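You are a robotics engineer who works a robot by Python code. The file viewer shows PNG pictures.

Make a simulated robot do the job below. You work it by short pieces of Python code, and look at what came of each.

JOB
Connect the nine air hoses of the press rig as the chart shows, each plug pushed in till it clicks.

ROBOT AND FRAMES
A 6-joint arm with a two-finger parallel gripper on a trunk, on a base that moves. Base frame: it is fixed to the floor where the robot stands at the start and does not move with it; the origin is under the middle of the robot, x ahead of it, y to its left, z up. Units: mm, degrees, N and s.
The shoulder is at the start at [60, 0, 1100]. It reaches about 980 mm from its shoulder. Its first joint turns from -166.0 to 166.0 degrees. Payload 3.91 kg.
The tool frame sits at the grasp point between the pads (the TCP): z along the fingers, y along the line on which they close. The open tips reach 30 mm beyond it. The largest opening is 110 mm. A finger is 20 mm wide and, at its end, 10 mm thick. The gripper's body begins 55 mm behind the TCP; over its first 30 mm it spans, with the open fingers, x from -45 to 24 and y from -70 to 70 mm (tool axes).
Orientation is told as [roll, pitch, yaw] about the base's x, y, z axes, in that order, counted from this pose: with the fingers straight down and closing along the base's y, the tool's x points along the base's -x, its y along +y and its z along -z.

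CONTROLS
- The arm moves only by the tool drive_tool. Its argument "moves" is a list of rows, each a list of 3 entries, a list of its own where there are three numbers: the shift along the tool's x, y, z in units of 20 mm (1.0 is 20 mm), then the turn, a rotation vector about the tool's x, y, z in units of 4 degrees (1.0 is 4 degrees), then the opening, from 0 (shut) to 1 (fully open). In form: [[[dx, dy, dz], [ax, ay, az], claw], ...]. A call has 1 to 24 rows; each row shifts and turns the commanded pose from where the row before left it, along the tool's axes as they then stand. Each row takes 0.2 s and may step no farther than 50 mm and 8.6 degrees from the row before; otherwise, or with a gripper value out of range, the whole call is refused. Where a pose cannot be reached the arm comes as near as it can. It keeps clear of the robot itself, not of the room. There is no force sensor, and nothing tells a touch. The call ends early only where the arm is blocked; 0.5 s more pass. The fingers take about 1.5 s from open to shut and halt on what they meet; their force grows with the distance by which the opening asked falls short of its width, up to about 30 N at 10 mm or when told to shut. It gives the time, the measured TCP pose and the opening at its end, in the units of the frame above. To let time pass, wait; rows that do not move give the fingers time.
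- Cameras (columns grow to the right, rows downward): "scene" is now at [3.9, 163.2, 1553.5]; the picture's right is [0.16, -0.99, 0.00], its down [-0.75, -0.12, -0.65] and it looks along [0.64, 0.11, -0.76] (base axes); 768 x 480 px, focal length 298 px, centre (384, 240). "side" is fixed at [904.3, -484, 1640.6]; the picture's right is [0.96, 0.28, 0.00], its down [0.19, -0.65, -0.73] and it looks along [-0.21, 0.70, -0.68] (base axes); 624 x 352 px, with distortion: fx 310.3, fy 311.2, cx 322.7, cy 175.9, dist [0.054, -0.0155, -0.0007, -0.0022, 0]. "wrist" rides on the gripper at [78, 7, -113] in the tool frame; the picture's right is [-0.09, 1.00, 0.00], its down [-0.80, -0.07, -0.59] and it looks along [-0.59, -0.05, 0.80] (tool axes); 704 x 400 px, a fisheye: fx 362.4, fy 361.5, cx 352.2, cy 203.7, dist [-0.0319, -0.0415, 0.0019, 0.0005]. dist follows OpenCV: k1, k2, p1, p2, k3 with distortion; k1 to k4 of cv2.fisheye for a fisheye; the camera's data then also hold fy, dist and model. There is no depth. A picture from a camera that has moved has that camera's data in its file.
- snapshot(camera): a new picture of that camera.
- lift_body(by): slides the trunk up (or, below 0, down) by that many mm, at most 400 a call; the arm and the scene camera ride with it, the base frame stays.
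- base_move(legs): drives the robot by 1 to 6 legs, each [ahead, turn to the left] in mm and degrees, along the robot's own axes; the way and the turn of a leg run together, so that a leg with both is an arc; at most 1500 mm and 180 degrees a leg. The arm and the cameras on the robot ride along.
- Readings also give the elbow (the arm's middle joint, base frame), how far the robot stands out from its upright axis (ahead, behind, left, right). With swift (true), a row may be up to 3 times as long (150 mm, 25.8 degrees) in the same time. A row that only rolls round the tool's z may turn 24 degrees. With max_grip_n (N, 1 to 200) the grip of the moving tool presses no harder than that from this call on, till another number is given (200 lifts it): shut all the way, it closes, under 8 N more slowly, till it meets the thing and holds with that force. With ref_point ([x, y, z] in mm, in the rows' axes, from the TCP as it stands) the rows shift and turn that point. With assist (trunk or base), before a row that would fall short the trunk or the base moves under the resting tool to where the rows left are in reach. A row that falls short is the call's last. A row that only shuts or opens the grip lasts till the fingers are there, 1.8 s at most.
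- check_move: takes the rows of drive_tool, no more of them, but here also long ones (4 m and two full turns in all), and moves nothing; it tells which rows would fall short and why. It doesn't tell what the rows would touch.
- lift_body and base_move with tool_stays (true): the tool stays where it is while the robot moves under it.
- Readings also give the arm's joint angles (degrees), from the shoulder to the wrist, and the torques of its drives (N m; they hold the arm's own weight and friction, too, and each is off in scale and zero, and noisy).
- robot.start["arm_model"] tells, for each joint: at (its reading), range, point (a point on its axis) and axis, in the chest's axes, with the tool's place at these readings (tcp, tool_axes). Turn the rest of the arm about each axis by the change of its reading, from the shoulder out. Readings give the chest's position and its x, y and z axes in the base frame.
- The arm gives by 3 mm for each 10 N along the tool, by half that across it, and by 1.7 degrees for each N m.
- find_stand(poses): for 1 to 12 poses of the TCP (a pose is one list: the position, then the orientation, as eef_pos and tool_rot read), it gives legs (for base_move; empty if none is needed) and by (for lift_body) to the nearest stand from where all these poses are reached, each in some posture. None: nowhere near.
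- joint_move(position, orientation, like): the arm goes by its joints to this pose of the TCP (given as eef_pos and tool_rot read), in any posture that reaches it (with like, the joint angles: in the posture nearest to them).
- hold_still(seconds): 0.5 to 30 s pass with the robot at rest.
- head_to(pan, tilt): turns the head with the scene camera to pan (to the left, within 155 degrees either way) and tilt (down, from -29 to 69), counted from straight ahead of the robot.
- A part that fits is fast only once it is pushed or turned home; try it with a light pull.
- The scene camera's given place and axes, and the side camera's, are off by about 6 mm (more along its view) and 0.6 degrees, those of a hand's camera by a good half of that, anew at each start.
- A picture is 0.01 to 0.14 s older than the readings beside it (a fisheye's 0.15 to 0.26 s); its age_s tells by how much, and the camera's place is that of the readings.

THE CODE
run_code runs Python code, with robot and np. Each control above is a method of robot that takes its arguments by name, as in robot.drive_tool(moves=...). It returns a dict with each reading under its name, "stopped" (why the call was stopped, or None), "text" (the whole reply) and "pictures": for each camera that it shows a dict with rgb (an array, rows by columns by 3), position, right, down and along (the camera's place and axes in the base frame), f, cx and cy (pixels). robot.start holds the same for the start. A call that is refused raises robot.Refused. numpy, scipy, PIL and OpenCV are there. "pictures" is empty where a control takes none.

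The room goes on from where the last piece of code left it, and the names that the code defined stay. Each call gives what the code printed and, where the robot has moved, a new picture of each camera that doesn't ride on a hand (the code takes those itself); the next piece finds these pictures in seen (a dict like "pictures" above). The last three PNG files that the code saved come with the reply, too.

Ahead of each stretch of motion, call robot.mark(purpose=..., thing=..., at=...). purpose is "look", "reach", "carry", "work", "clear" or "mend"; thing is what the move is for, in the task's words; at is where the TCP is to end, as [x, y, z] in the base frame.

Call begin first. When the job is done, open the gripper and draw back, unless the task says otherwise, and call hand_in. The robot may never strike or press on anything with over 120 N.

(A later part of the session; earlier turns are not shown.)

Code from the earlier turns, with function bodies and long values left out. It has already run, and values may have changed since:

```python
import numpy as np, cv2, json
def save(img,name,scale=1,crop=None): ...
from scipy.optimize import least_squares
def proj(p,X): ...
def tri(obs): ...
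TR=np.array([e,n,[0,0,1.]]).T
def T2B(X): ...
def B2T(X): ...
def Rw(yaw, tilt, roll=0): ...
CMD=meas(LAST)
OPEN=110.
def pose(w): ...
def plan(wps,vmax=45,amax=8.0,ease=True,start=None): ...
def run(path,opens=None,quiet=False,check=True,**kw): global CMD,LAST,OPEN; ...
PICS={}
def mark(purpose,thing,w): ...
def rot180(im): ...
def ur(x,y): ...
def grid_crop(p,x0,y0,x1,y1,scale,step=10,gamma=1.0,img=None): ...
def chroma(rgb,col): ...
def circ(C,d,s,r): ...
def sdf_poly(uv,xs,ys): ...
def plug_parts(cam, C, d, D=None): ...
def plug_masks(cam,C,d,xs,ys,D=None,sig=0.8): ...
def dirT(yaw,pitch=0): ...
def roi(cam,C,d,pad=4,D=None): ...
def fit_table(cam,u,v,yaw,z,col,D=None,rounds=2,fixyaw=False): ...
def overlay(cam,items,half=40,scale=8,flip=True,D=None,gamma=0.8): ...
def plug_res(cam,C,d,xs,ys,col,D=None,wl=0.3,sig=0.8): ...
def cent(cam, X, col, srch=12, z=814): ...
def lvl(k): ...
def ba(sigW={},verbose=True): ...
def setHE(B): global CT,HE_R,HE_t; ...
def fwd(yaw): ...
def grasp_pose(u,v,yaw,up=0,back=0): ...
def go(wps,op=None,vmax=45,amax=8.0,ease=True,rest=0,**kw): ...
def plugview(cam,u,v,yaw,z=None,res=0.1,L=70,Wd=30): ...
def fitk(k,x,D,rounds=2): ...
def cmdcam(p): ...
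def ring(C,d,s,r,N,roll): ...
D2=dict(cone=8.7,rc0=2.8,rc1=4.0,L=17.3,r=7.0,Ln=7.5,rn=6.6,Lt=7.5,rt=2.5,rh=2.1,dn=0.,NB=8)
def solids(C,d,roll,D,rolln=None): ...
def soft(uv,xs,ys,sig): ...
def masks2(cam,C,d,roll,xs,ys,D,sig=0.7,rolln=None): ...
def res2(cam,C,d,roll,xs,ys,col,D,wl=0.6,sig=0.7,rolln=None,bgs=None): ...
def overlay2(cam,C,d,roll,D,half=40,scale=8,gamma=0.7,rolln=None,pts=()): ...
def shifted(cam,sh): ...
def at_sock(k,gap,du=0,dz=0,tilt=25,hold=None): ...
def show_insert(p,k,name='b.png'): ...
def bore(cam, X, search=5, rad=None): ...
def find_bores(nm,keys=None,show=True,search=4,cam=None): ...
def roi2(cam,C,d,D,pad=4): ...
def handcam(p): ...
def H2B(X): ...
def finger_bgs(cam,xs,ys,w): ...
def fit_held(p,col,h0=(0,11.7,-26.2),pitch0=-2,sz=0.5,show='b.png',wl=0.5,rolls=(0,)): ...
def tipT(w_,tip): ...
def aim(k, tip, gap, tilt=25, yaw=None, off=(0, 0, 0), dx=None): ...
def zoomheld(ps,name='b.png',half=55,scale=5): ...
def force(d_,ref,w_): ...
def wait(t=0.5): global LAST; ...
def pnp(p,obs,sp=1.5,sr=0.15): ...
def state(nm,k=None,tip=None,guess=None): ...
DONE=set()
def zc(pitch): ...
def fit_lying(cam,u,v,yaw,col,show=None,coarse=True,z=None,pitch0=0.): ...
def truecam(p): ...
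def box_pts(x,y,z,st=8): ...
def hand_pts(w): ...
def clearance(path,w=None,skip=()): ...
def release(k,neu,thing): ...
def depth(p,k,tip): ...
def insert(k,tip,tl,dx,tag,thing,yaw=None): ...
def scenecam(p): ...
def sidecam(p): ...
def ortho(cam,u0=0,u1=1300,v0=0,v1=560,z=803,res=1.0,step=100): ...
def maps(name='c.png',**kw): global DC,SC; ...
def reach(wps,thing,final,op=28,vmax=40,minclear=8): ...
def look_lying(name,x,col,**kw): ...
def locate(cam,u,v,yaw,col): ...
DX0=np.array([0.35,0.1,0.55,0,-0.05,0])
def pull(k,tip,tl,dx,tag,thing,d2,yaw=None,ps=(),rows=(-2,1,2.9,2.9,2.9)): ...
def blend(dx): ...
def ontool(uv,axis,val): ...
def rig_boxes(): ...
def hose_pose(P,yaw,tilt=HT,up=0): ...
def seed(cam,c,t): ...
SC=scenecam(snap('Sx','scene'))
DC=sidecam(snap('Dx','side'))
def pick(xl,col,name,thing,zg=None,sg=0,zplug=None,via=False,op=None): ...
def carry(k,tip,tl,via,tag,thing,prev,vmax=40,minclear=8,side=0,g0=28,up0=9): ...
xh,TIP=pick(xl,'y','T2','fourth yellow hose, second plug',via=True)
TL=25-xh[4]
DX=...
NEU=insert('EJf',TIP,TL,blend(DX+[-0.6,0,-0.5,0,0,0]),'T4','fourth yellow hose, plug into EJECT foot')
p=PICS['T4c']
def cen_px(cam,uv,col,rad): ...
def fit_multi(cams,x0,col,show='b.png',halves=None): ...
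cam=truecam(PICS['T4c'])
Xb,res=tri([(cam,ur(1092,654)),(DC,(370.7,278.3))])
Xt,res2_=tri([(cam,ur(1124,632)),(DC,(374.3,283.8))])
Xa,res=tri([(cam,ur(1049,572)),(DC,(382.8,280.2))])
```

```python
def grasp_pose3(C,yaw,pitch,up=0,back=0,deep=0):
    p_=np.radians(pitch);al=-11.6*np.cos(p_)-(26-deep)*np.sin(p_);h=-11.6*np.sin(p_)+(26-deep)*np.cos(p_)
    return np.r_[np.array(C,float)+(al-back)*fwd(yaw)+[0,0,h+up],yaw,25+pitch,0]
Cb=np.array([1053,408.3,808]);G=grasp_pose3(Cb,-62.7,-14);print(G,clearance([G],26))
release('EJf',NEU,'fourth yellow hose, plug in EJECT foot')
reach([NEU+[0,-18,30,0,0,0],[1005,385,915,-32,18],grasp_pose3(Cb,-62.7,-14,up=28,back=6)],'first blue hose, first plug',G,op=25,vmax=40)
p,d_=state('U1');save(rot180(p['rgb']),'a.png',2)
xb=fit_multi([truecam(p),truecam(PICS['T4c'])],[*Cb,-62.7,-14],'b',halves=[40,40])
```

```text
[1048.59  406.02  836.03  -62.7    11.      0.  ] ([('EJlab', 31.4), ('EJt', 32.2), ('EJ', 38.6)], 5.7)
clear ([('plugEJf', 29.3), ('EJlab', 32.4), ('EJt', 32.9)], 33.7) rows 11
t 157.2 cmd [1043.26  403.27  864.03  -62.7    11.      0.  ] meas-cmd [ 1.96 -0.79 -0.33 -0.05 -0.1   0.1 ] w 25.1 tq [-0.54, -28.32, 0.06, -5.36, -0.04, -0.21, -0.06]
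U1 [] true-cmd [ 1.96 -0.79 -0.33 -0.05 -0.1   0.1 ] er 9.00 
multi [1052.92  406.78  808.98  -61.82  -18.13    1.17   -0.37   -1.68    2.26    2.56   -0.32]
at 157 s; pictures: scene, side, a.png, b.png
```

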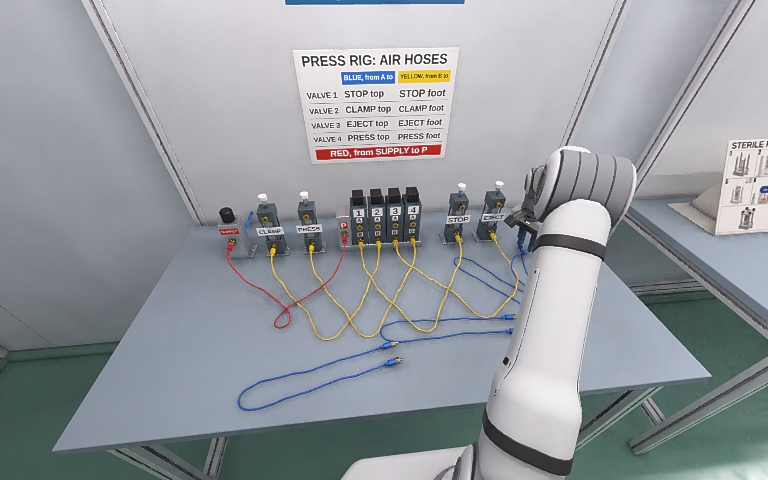

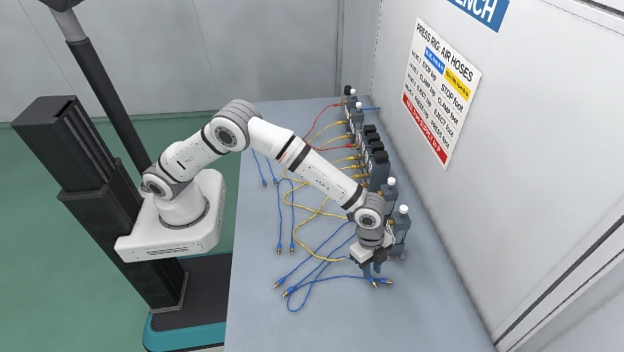

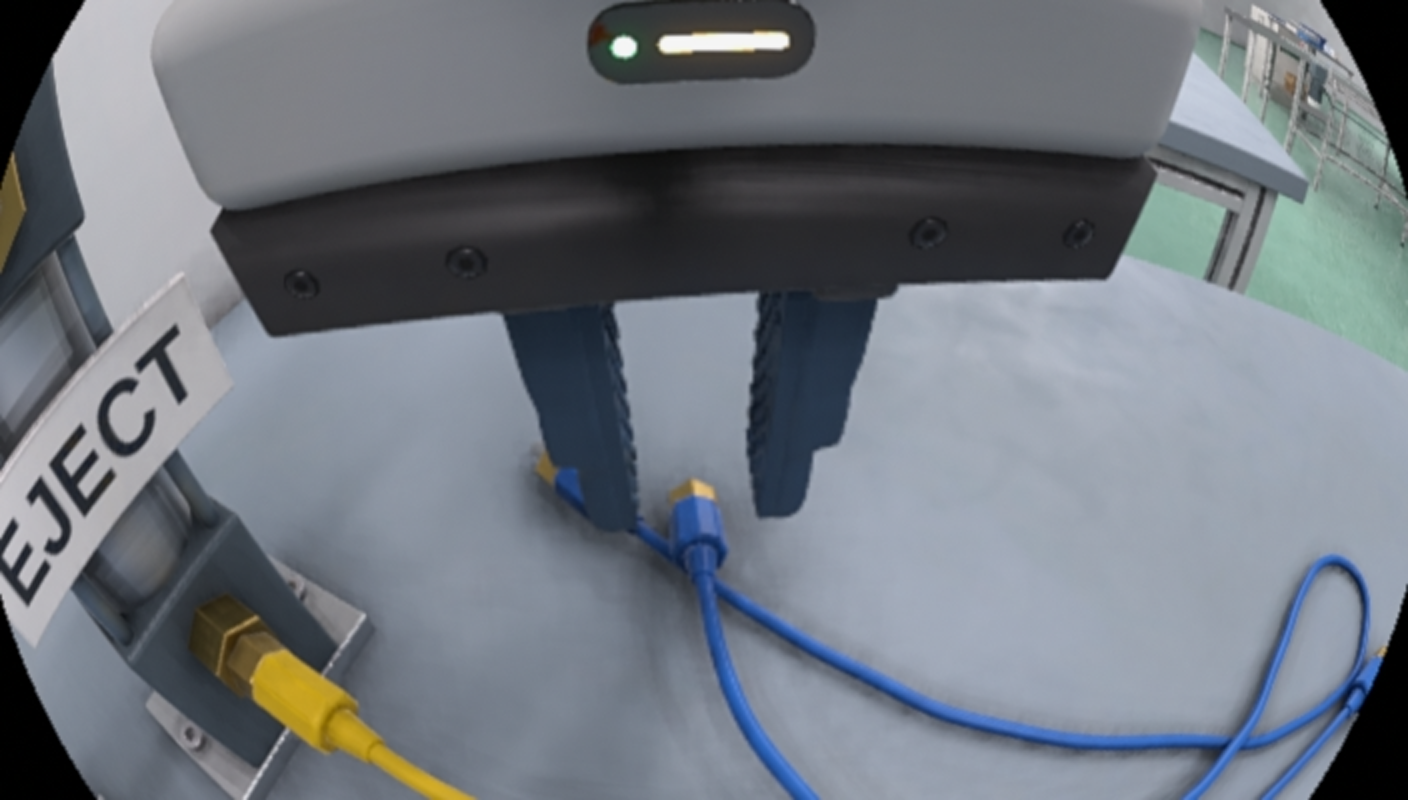

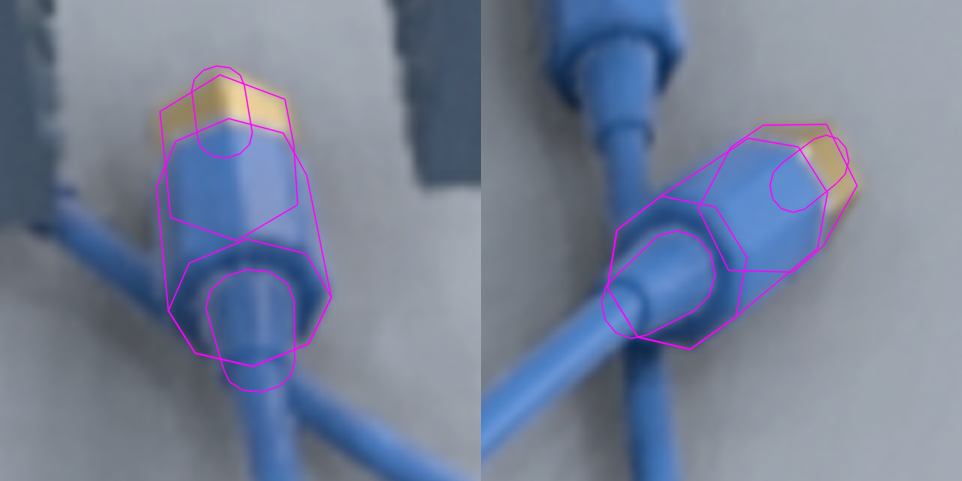

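```python
import inspect
names=[k for k,v in globals().items() if callable(v) and getattr(v,'__module__',None) in (None,'__main__','builtins') and not k.startswith('_')]
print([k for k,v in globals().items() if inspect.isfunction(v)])
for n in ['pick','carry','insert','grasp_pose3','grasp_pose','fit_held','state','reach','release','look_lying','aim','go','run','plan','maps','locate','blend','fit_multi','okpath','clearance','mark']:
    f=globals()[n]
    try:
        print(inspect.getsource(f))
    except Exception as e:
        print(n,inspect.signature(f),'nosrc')
print(CMD,DONE)
```

```text
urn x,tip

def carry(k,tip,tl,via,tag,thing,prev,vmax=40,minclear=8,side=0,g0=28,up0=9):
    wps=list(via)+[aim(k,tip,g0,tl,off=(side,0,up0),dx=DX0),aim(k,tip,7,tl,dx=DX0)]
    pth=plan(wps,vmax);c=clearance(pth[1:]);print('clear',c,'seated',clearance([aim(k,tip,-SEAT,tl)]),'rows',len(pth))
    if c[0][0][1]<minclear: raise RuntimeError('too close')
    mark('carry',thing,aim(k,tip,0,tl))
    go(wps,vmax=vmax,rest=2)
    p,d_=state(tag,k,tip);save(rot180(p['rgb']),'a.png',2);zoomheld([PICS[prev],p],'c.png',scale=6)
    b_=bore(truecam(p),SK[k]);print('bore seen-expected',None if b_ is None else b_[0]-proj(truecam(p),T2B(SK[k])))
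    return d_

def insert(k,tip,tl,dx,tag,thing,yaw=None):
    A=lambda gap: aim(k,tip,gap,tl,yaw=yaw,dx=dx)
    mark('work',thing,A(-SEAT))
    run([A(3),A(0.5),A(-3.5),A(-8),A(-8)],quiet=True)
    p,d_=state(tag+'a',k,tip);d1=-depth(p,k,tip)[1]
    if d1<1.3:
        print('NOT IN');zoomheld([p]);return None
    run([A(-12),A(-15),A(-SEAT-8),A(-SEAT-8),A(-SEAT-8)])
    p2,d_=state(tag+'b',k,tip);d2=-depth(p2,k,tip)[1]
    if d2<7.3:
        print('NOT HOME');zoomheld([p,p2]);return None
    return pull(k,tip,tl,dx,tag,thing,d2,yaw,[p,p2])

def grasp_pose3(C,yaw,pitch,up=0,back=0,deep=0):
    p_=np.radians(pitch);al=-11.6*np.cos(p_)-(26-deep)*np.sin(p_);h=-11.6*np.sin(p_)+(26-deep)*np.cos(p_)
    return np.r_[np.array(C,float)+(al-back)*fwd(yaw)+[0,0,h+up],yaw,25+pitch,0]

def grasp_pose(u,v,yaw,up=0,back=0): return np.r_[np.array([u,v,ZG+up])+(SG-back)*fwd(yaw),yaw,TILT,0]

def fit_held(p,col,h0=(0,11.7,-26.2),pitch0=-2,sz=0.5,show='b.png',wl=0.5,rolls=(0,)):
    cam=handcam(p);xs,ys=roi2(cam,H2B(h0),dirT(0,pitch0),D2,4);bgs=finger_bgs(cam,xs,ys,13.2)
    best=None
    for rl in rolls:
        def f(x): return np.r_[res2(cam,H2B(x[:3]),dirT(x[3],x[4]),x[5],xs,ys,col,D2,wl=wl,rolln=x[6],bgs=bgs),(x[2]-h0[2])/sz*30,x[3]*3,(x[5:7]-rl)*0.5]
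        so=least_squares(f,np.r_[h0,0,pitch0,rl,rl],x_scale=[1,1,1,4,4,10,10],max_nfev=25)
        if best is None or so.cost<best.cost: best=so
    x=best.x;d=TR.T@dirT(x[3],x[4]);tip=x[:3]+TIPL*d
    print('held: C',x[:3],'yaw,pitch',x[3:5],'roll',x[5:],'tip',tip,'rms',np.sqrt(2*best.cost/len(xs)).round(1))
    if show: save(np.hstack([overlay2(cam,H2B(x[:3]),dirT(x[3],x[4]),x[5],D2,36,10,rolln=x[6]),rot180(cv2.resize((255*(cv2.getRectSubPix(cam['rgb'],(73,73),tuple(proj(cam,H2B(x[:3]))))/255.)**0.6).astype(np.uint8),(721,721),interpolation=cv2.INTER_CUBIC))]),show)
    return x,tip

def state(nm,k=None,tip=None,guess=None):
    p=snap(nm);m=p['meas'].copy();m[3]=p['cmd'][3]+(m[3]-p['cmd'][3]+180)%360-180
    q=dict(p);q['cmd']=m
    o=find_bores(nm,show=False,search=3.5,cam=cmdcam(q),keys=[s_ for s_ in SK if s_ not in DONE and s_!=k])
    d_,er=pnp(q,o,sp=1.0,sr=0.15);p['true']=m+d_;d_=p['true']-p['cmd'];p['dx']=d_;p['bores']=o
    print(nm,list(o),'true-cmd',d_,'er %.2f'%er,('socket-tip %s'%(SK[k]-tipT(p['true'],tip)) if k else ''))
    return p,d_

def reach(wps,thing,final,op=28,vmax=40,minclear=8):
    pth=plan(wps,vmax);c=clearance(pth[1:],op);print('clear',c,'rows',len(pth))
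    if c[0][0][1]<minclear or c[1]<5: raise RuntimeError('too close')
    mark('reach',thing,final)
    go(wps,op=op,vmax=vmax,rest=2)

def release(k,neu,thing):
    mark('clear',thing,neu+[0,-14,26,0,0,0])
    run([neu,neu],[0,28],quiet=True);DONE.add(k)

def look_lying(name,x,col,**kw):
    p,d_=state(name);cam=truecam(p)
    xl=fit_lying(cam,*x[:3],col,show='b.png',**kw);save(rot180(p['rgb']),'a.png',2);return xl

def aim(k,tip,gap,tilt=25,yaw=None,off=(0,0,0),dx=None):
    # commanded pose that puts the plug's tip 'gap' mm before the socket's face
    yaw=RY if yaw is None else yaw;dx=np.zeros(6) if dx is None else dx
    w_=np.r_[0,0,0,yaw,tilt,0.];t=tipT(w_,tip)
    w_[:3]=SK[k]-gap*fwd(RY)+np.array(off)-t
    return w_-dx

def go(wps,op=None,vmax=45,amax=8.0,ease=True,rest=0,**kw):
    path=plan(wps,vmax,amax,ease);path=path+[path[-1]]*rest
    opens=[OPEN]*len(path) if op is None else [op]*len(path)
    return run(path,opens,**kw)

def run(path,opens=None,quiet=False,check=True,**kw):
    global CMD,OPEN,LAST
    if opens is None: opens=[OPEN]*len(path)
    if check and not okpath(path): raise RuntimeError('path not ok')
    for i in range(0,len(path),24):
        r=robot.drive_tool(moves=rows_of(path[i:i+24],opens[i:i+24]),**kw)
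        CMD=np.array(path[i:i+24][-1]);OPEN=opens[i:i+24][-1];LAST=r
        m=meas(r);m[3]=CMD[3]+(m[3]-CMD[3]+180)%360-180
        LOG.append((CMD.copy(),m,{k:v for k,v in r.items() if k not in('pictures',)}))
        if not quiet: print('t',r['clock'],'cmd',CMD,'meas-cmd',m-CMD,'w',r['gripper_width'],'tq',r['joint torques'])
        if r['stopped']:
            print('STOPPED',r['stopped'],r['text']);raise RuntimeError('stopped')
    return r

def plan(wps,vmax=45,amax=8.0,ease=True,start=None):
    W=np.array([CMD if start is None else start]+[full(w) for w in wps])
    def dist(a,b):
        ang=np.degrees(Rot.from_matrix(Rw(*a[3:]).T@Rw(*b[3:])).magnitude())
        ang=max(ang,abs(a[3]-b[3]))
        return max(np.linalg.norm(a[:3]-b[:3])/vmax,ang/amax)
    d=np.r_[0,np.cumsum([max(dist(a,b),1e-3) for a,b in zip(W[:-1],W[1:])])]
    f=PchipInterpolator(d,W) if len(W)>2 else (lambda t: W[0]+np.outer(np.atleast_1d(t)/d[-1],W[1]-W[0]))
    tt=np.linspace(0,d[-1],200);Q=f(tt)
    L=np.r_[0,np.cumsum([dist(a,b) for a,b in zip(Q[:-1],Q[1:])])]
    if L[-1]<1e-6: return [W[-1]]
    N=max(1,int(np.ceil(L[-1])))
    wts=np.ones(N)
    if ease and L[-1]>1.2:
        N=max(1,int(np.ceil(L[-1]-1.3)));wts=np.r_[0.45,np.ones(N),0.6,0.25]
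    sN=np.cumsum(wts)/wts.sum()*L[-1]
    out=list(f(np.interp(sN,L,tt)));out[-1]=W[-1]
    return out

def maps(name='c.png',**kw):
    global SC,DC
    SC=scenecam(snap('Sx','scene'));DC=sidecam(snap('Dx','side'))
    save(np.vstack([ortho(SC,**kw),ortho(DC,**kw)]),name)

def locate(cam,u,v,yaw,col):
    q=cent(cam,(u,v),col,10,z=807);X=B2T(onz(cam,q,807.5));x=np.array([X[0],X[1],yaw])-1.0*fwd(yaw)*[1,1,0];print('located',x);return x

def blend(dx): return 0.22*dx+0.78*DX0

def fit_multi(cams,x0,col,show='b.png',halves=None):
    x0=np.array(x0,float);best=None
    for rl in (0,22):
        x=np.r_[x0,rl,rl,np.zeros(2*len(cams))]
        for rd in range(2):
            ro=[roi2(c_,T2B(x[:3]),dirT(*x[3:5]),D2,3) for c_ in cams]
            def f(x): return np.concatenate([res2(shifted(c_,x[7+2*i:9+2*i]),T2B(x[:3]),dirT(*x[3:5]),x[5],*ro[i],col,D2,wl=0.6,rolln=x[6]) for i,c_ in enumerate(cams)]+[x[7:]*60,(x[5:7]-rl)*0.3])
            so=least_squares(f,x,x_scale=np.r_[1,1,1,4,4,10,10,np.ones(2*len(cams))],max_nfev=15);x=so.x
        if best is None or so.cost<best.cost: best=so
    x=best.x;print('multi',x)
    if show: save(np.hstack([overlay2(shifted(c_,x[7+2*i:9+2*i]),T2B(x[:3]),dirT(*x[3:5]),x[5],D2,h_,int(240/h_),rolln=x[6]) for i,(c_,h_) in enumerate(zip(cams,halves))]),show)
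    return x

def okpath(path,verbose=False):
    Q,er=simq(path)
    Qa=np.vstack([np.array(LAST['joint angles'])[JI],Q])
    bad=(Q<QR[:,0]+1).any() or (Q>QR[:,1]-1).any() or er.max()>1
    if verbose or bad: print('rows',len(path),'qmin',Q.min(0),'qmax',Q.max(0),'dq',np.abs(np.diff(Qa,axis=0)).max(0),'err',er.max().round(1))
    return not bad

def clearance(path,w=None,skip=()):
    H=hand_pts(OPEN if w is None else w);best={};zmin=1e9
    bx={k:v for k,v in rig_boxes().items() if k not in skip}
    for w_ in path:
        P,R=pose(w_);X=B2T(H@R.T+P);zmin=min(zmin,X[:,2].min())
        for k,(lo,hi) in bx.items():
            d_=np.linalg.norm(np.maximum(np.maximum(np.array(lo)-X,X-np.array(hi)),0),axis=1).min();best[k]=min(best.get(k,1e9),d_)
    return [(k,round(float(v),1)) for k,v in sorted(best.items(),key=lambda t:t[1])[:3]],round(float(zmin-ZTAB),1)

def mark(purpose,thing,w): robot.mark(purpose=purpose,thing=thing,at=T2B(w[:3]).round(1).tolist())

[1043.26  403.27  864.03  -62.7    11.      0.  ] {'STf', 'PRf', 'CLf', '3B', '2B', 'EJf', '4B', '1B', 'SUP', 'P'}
at 157 s; pictures: none, as the robot has not moved
```

```python
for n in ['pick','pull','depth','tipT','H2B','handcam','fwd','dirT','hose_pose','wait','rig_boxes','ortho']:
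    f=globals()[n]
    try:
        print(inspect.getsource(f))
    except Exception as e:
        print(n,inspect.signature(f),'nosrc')
maps()
save(rot180(PICS['U1']['rgb']),'a.png',2)
save(seen['scene']['rgb'] if 'scene' in seen else SC['rgb'],'b.png',2)
```

```text
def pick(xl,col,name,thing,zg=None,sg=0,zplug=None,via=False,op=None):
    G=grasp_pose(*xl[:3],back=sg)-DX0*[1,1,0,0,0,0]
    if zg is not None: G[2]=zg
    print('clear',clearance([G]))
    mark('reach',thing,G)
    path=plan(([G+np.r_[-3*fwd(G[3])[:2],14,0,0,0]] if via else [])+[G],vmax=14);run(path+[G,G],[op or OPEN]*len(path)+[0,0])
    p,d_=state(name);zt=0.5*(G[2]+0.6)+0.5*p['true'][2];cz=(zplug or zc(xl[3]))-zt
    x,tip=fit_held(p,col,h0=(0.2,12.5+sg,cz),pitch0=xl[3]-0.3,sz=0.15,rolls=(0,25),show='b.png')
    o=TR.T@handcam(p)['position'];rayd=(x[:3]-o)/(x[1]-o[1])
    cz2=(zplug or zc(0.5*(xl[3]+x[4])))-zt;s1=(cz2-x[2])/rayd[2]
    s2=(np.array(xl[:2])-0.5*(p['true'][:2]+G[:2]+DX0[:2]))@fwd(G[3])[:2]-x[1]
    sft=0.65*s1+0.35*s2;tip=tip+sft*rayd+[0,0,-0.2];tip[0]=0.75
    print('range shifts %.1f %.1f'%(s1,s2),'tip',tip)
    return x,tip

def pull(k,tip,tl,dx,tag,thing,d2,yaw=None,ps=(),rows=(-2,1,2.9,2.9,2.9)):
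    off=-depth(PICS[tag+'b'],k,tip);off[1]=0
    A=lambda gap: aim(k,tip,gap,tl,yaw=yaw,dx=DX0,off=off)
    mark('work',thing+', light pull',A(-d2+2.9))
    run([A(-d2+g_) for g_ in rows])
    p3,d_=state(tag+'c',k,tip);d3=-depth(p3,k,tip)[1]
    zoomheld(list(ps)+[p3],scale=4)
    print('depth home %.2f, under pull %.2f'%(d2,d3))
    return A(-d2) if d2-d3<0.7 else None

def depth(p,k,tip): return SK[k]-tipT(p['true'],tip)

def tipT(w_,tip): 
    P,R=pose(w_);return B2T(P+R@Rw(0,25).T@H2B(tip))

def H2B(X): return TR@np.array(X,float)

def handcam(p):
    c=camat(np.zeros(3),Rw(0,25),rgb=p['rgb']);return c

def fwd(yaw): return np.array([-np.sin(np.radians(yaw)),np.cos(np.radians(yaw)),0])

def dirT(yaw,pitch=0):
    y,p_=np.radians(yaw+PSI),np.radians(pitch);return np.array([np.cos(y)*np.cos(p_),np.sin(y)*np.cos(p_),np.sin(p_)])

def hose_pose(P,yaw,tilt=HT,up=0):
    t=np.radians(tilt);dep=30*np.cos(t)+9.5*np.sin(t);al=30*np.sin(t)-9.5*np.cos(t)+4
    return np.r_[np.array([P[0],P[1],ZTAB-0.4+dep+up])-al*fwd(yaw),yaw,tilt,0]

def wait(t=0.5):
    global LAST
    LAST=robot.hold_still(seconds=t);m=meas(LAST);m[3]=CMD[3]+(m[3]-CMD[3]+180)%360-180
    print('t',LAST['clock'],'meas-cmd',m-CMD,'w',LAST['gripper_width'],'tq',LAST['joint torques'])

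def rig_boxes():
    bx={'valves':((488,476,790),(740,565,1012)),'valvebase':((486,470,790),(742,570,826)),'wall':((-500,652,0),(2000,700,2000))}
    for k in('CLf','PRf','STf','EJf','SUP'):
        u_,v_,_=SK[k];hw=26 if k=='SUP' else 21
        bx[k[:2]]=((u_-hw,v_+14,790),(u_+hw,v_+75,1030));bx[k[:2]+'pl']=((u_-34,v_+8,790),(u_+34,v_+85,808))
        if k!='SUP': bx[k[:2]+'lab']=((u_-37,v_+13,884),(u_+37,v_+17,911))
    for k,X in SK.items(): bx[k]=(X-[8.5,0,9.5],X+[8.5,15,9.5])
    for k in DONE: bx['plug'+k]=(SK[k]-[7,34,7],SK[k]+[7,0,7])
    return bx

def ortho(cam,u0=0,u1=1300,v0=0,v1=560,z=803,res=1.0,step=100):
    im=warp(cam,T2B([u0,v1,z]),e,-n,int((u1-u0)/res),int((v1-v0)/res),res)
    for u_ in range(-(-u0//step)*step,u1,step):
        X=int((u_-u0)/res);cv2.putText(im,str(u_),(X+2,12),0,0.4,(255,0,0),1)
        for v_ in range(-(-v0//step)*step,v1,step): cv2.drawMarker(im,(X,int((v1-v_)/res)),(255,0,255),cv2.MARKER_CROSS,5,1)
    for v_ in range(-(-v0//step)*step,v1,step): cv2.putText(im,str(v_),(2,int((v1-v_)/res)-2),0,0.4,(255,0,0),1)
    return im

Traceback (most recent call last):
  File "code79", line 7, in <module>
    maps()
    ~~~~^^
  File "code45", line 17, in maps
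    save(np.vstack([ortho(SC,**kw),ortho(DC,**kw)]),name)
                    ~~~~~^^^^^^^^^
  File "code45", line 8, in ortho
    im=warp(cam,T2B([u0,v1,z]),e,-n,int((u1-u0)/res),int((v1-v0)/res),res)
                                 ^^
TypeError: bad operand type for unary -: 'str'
at 157 s; pictures: none, as the robot has not moved
```

```python
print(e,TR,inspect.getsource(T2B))
n=TR[:,1].copy()
import re
_fs={k_:v_ for k_,v_ in list(globals().items()) if inspect.isfunction(v_)}
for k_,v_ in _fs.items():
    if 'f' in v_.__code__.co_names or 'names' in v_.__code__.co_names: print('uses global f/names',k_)
print(T2B([100,200,800]),B2T(T2B([100,200,800])))
maps()
save(rot180(PICS['U1']['rgb']),'a.png',2)
save(SC['rgb'],'b.png',2)
```

```text
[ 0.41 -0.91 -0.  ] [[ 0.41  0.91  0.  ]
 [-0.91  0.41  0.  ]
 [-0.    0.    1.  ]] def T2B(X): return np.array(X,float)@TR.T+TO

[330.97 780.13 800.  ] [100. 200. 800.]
at 157 s; pictures: c.png, a.png, b.png
```

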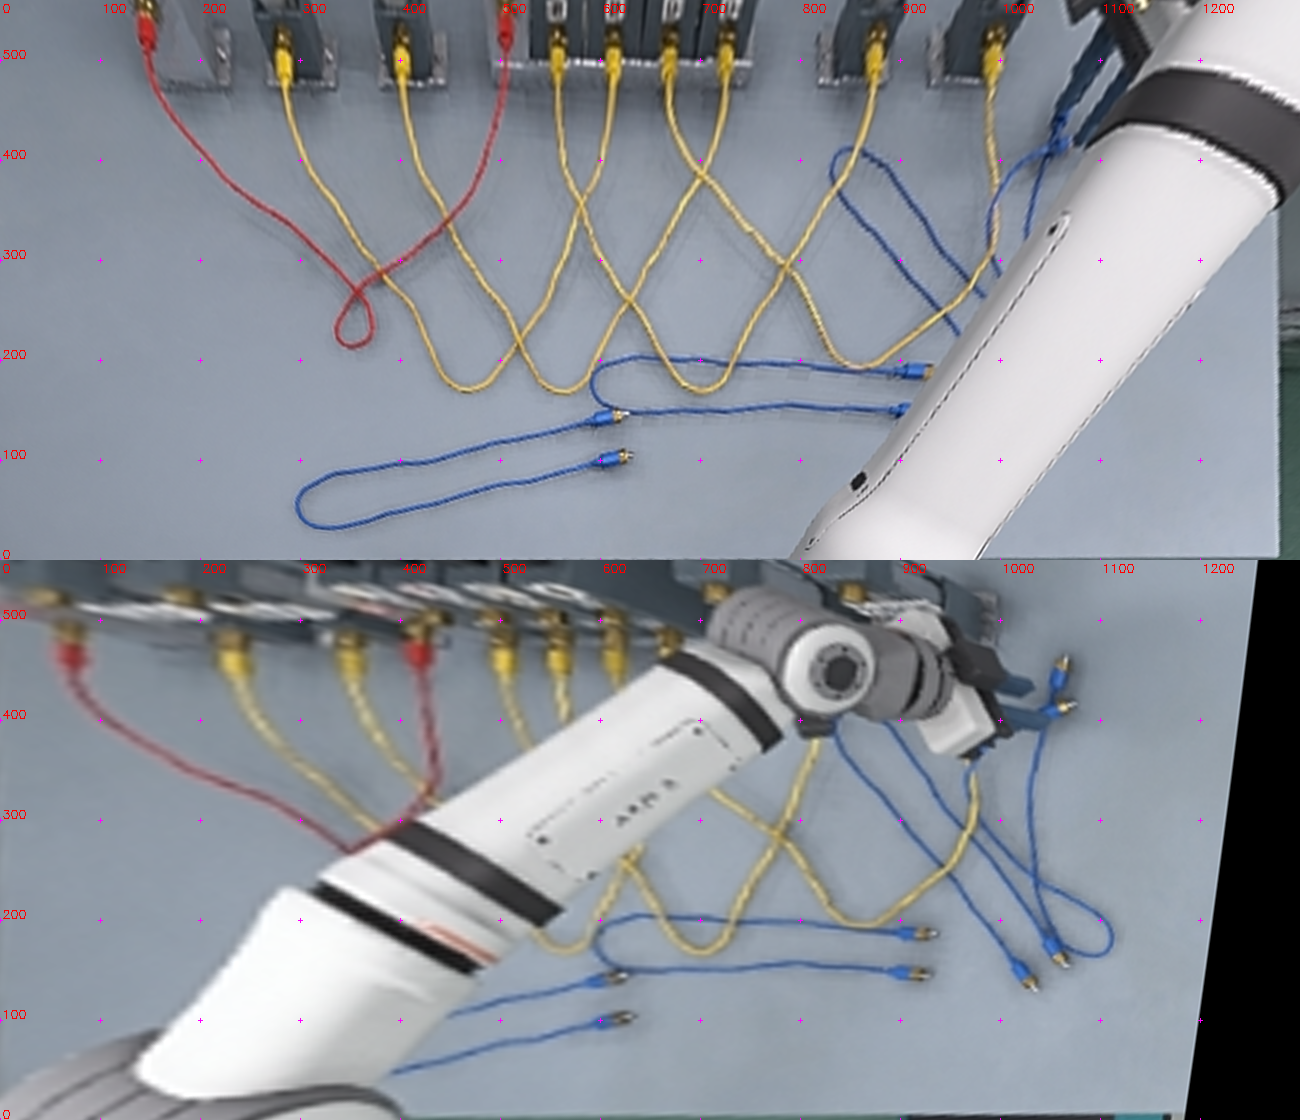

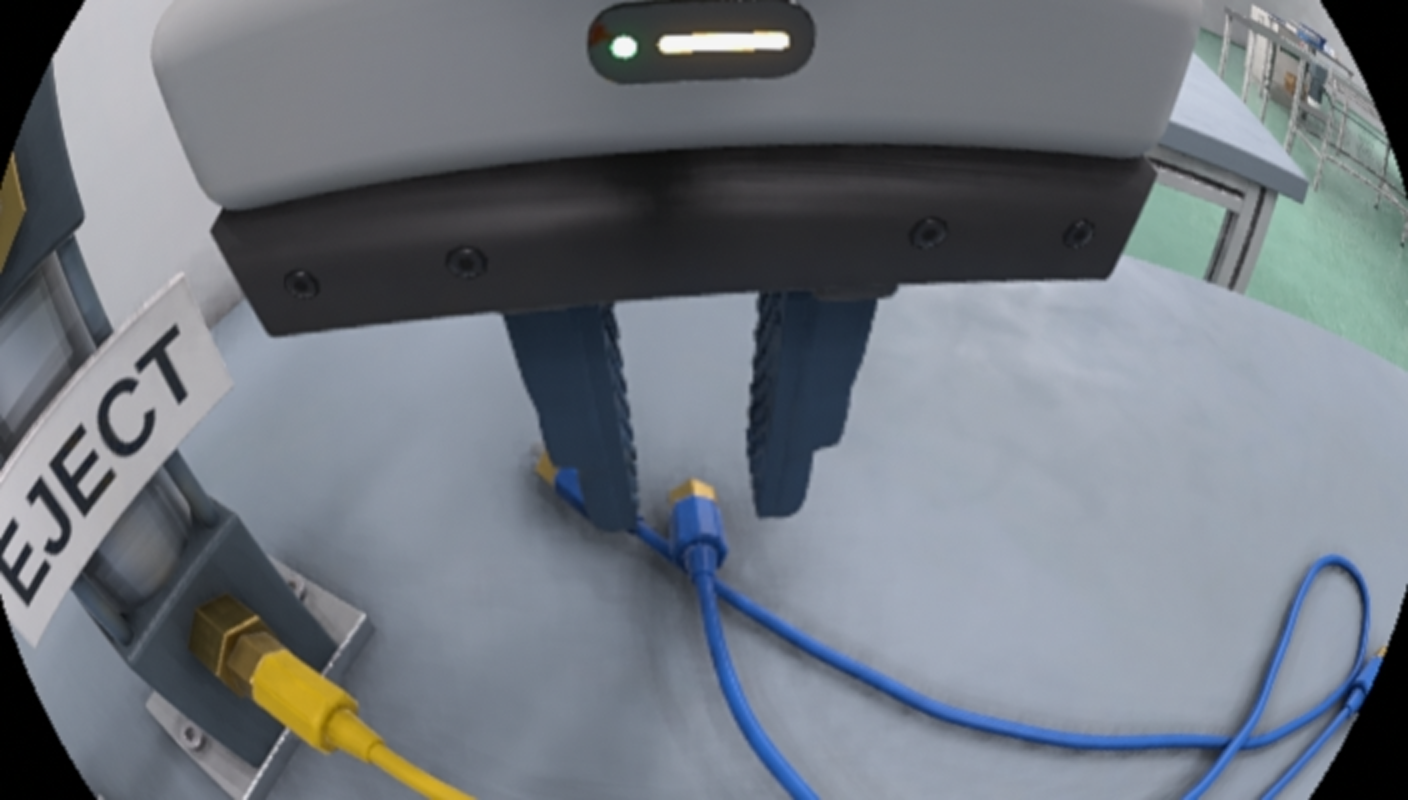

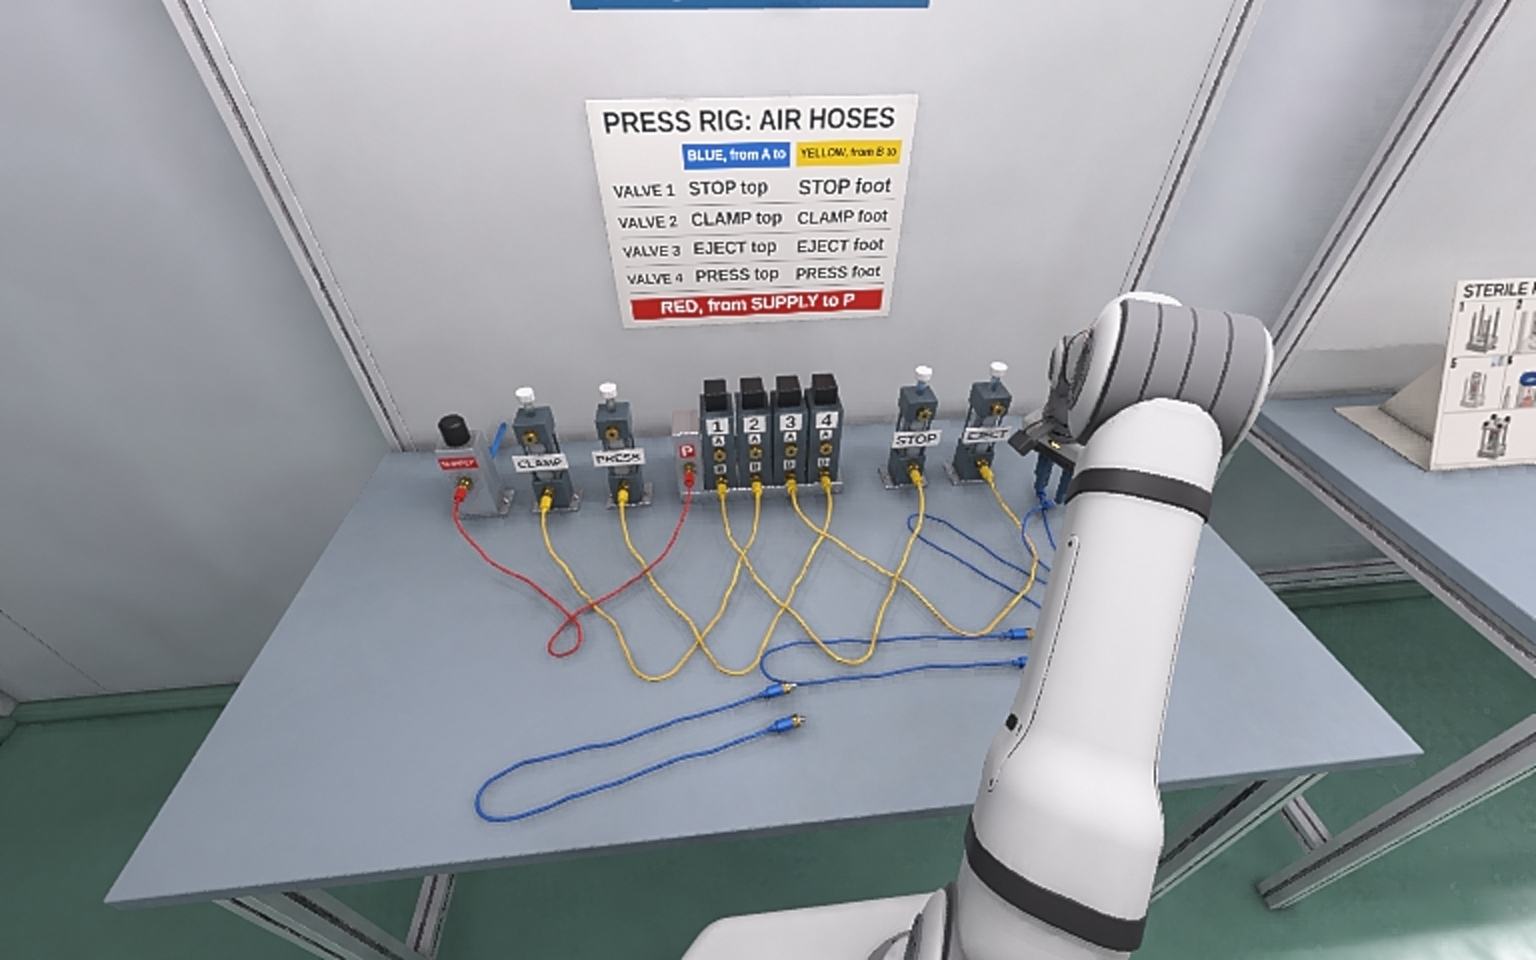

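```python
print(xb)
def pick3(C,yaw,pitch,col,name,thing,deep=0.0,op=None):
    G=grasp_pose3(C,yaw,pitch,deep=deep)-DX0*[1,1,0,0,0,0]
    print('G',G,'clear',clearance([G]))
    mark('reach',thing,G)
    path=plan([G],vmax=14);run(path+[G,G],[op or OPEN]*len(path)+[0,0])
    p,d_=state(name)
    w_=0.5*(p['true']+G+DX0);P,R=pose(w_);Ch=TR.T@Rw(0,25)@R.T@(T2B(C)-P);print('C in hand expected',Ch)
    x,tip=fit_held(p,col,h0=(0.2,Ch[1],Ch[2]),pitch0=-0.5,sz=0.5,rolls=(0,25),show='b.png')
    o=TR.T@handcam(p)['position'];rayd=(x[:3]-o)/(x[1]-o[1])
    s_=(Ch-x[:3])@rayd/(rayd@rayd);tip=tip+s_*rayd+[0,0,-0.2];print('shift',s_,'tip raw',tip);tip[0]=0.75
    save(rot180(p['rgb']),'a.png',2)
    return x,tip
xh,TIP=pick3(xb[:3],xb[3],-16,'b','U2','blue hose 3A-EJECT top, first plug',deep=0.7,op=21.5)
TL=25-xh[4];print(TIP,TL)
```

```text
[1052.92  406.78  808.98  -61.82  -18.13    1.17   -0.37   -1.68    2.26    2.56   -0.32]
G [1048.89  404.71  836.5   -61.82    9.      0.  ] clear ([('EJlab', 32.8), ('EJt', 34.7), ('EJ', 40.3)], 6.3)
t 159.2 cmd [1048.89  404.71  836.5   -61.82    9.      0.  ] meas-cmd [ 0.77  0.59  0.7  -0.11 -0.1   0.3 ] w 12.7 tq [-0.28, -26.61, -0.03, -4.24, -0.14, 0.11, 0.01]
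U2 [] true-cmd [ 0.77  0.59  0.7  -0.11 -0.1   0.3 ] er 9.00 
C in hand expected [  0.19  11.52 -25.97]
held: C [  0.22  10.49 -26.31] yaw,pitch [ 0.37 -0.56] roll [ 2.17 -0.29] tip [  0.05  35.99 -26.56] rms 8.8
shift 0.5068111077513139 tip raw [  0.07  36.49 -27.13]
[  0.75  36.49 -27.13] 25.564316280010015
at 159 s; pictures: scene, side, b.png, a.png
```

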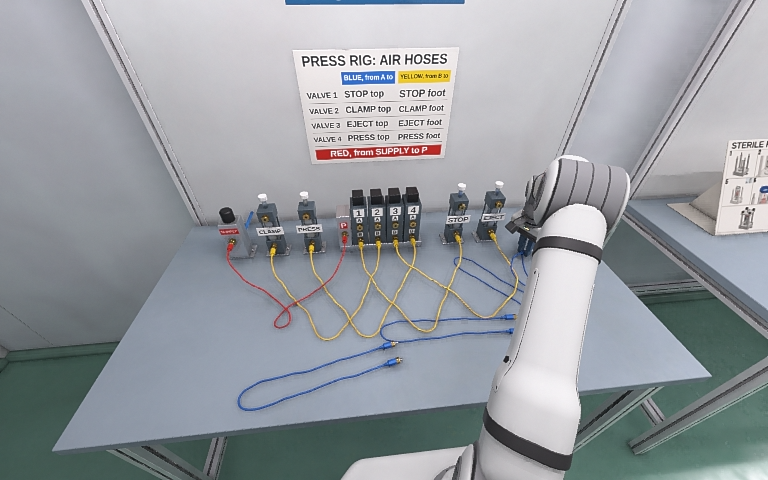

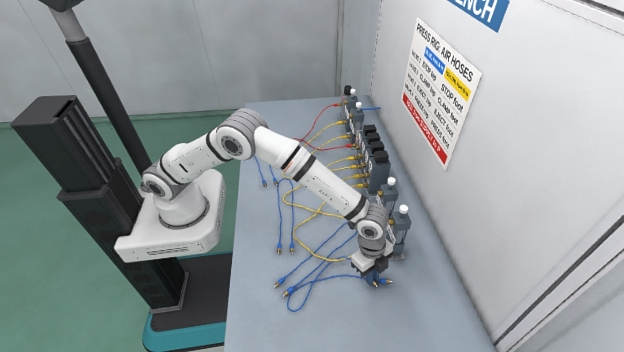

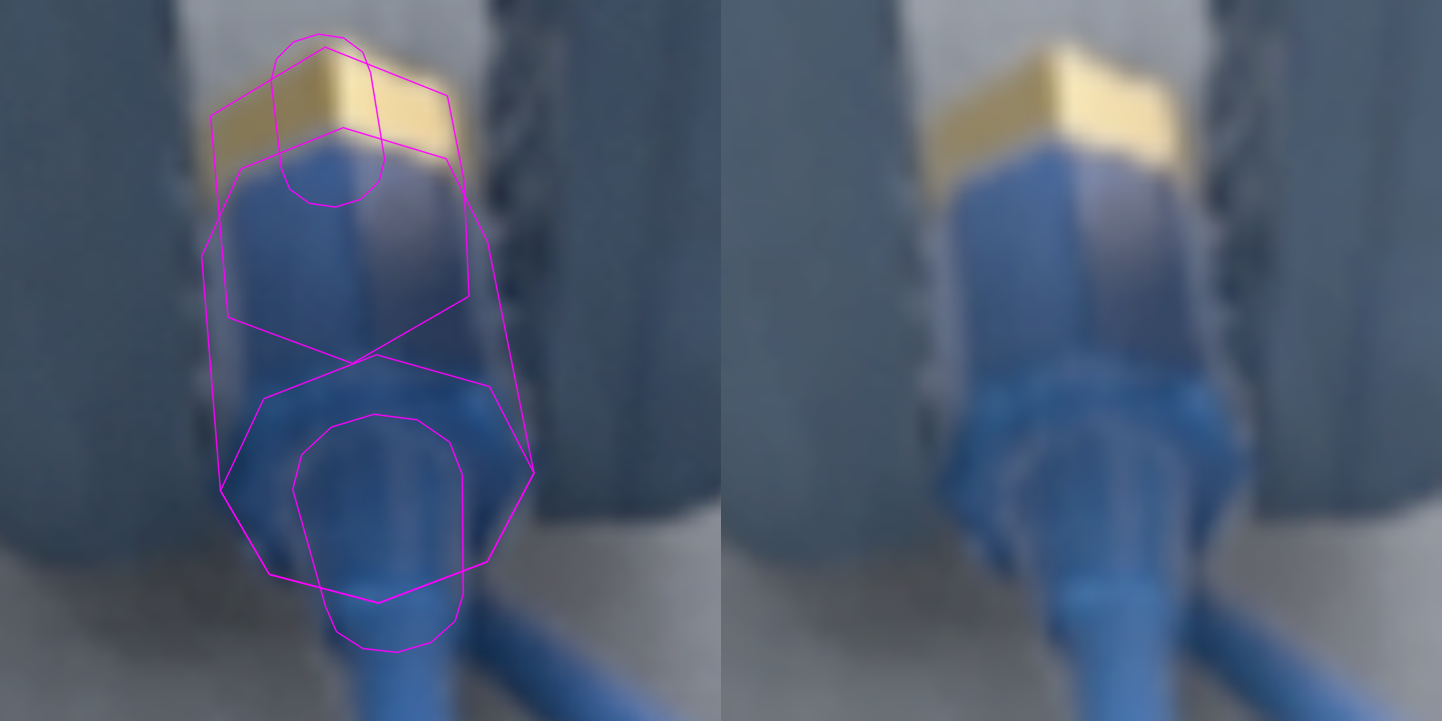

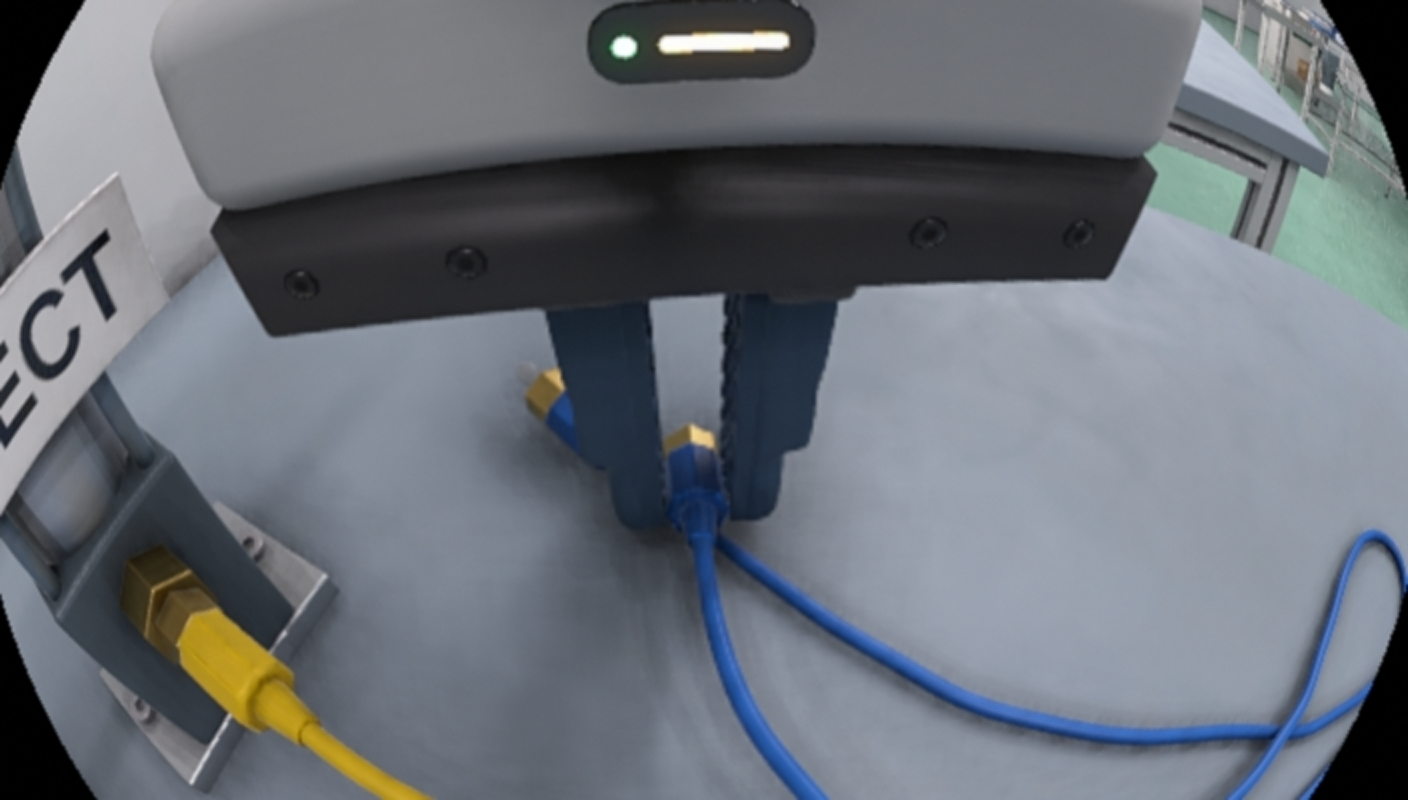

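```python
K='EJt';TH='blue hose 3A-EJECT top, first plug'
DX=carry(K,TIP,TL,[CMD+[-2,-4,40,3,2,0],[1005,385,950,-25,20,0]],'U3',TH,'U2',vmax=42)
```

```text
clear ([('EJt', 21.8), ('EJ', 35.9), ('EJlab', 52.8)], 62.3) seated ([('EJt', 5.4), ('EJ', 19.4), ('EJlab', 44.2)], 143.5) rows 11
t 162.0 cmd [960.84 419.45 973.36   0.3   25.61   0.  ] meas-cmd [-0.35  0.72  0.94 -0.33 -0.01  0.09] w 12.8 tq [-0.46, -24.16, -0.16, -5.9, 0.2, -0.44, -0.06]
U3 ['3A', '4A', 'STt'] true-cmd [-1.25 -0.27 -0.71 -0.33 -0.03  0.06] er 0.02 socket-tip [1.38 7.37 1.25]
bore seen-expected [-0.   -0.27]
at 162 s; pictures: scene, side, a.png, c.png
```

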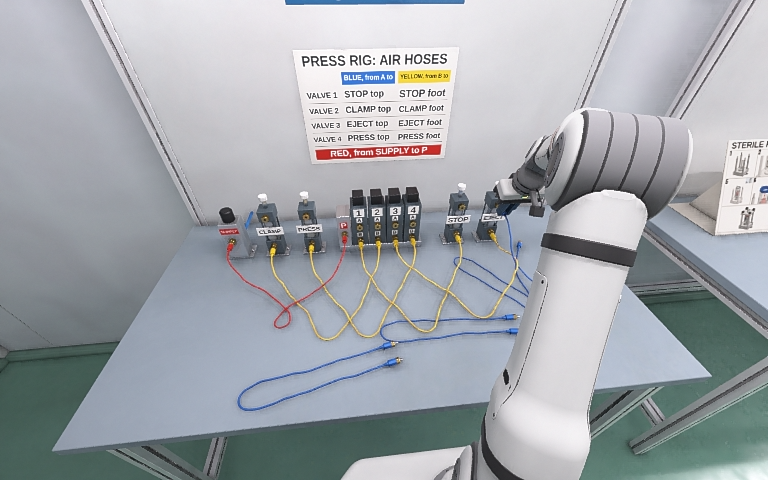

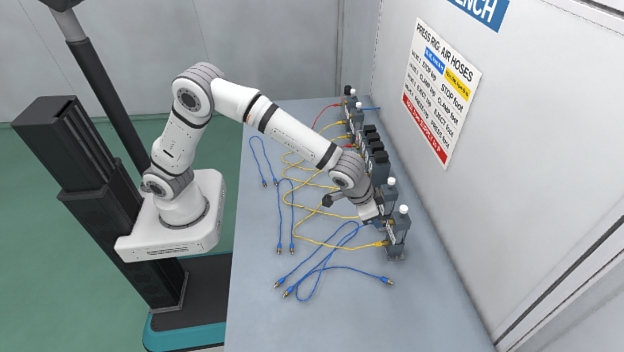

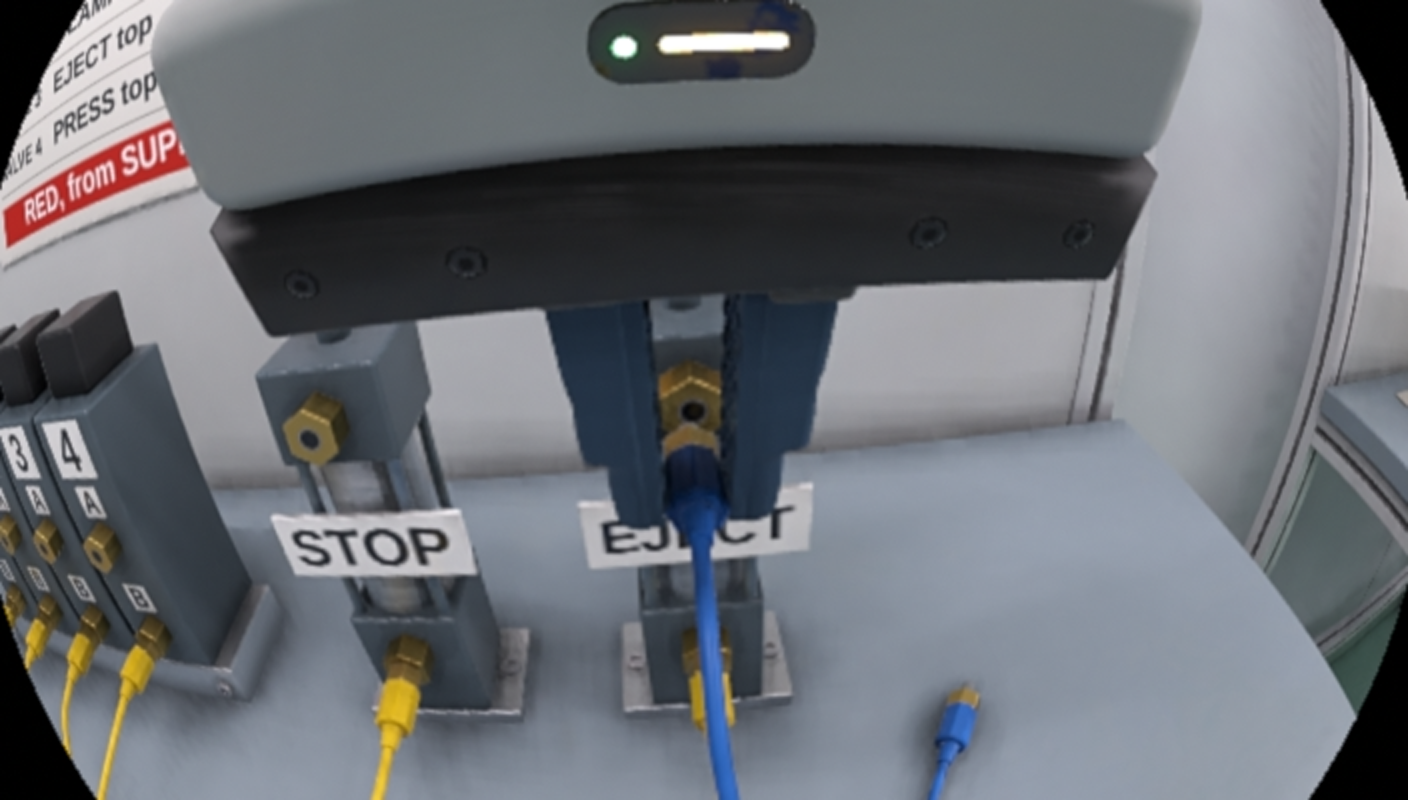

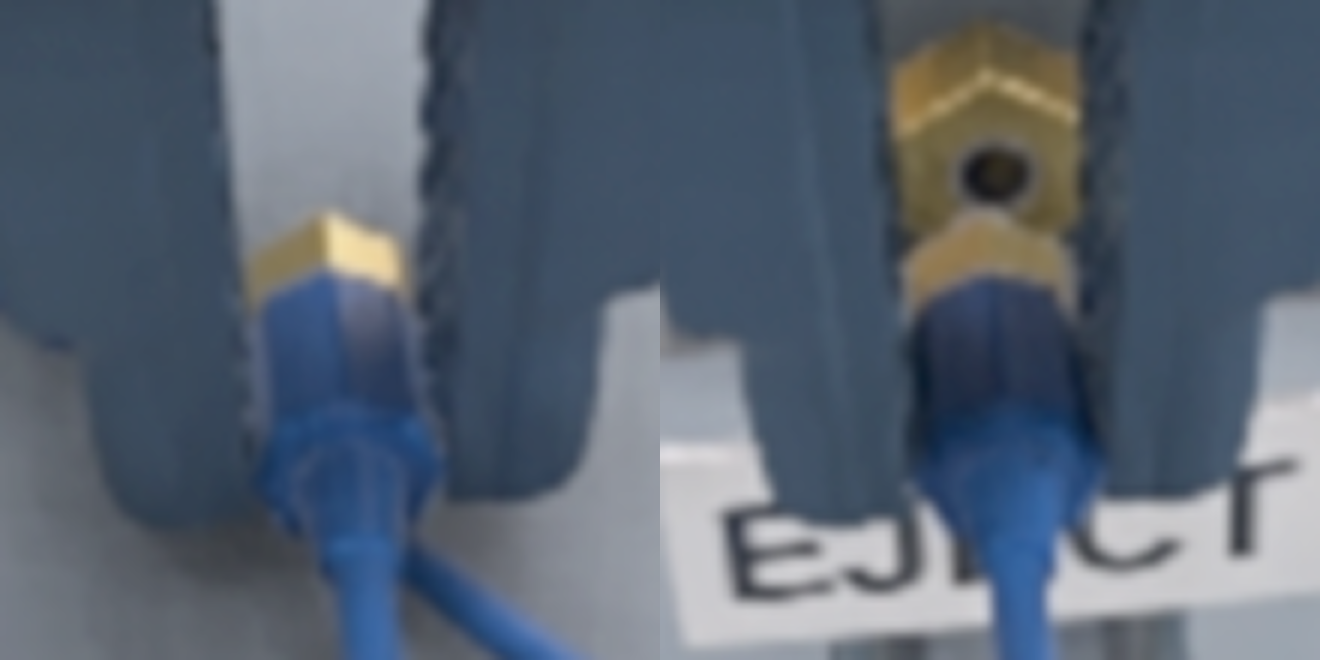

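```python
NEU=insert(K,TIP,TL,blend(DX),'U4',TH);print(NEU)
```

```text
U4a ['3A', '4A', 'STt'] true-cmd [-0.03 -3.94 -0.78  0.03 -0.62  0.09] er 0.06 socket-tip [ 0.17 -3.77  1.42]
t 164.2 cmd [961.07 443.93 973.64   0.37  25.61  -0.01] meas-cmd [ 1.74 -6.71  0.66  0.2  -1.01  0.1 ] w 12.8 tq [-5.29, -23.56, 0.09, -9.86, 1.18, -2.7, 0.0]
U4b ['3A', '4A', 'STt'] true-cmd [ 0.64 -7.07 -0.03  0.09 -1.    0.12] er 0.08 socket-tip [-0.4  -9.87  0.92]
t 165.3 cmd [961.17 433.42 972.45   0.3   25.61   0.  ] meas-cmd [ 0.17  3.7   0.95  0.28  0.49 -0.09] w 12.8 tq [1.45, -21.46, 0.17, -3.37, -0.39, 0.7, -0.03]
U4c ['3A', '4A', 'STt'] true-cmd [ 0.2   3.11  0.12  0.25  0.47 -0.05] er 0.06 socket-tip [ -0.07 -10.22   1.01]
depth home 9.87, under pull 10.22
[961.15 436.31 972.45   0.3   25.61   0.  ]
at 165 s; pictures: scene, side, b.png
```

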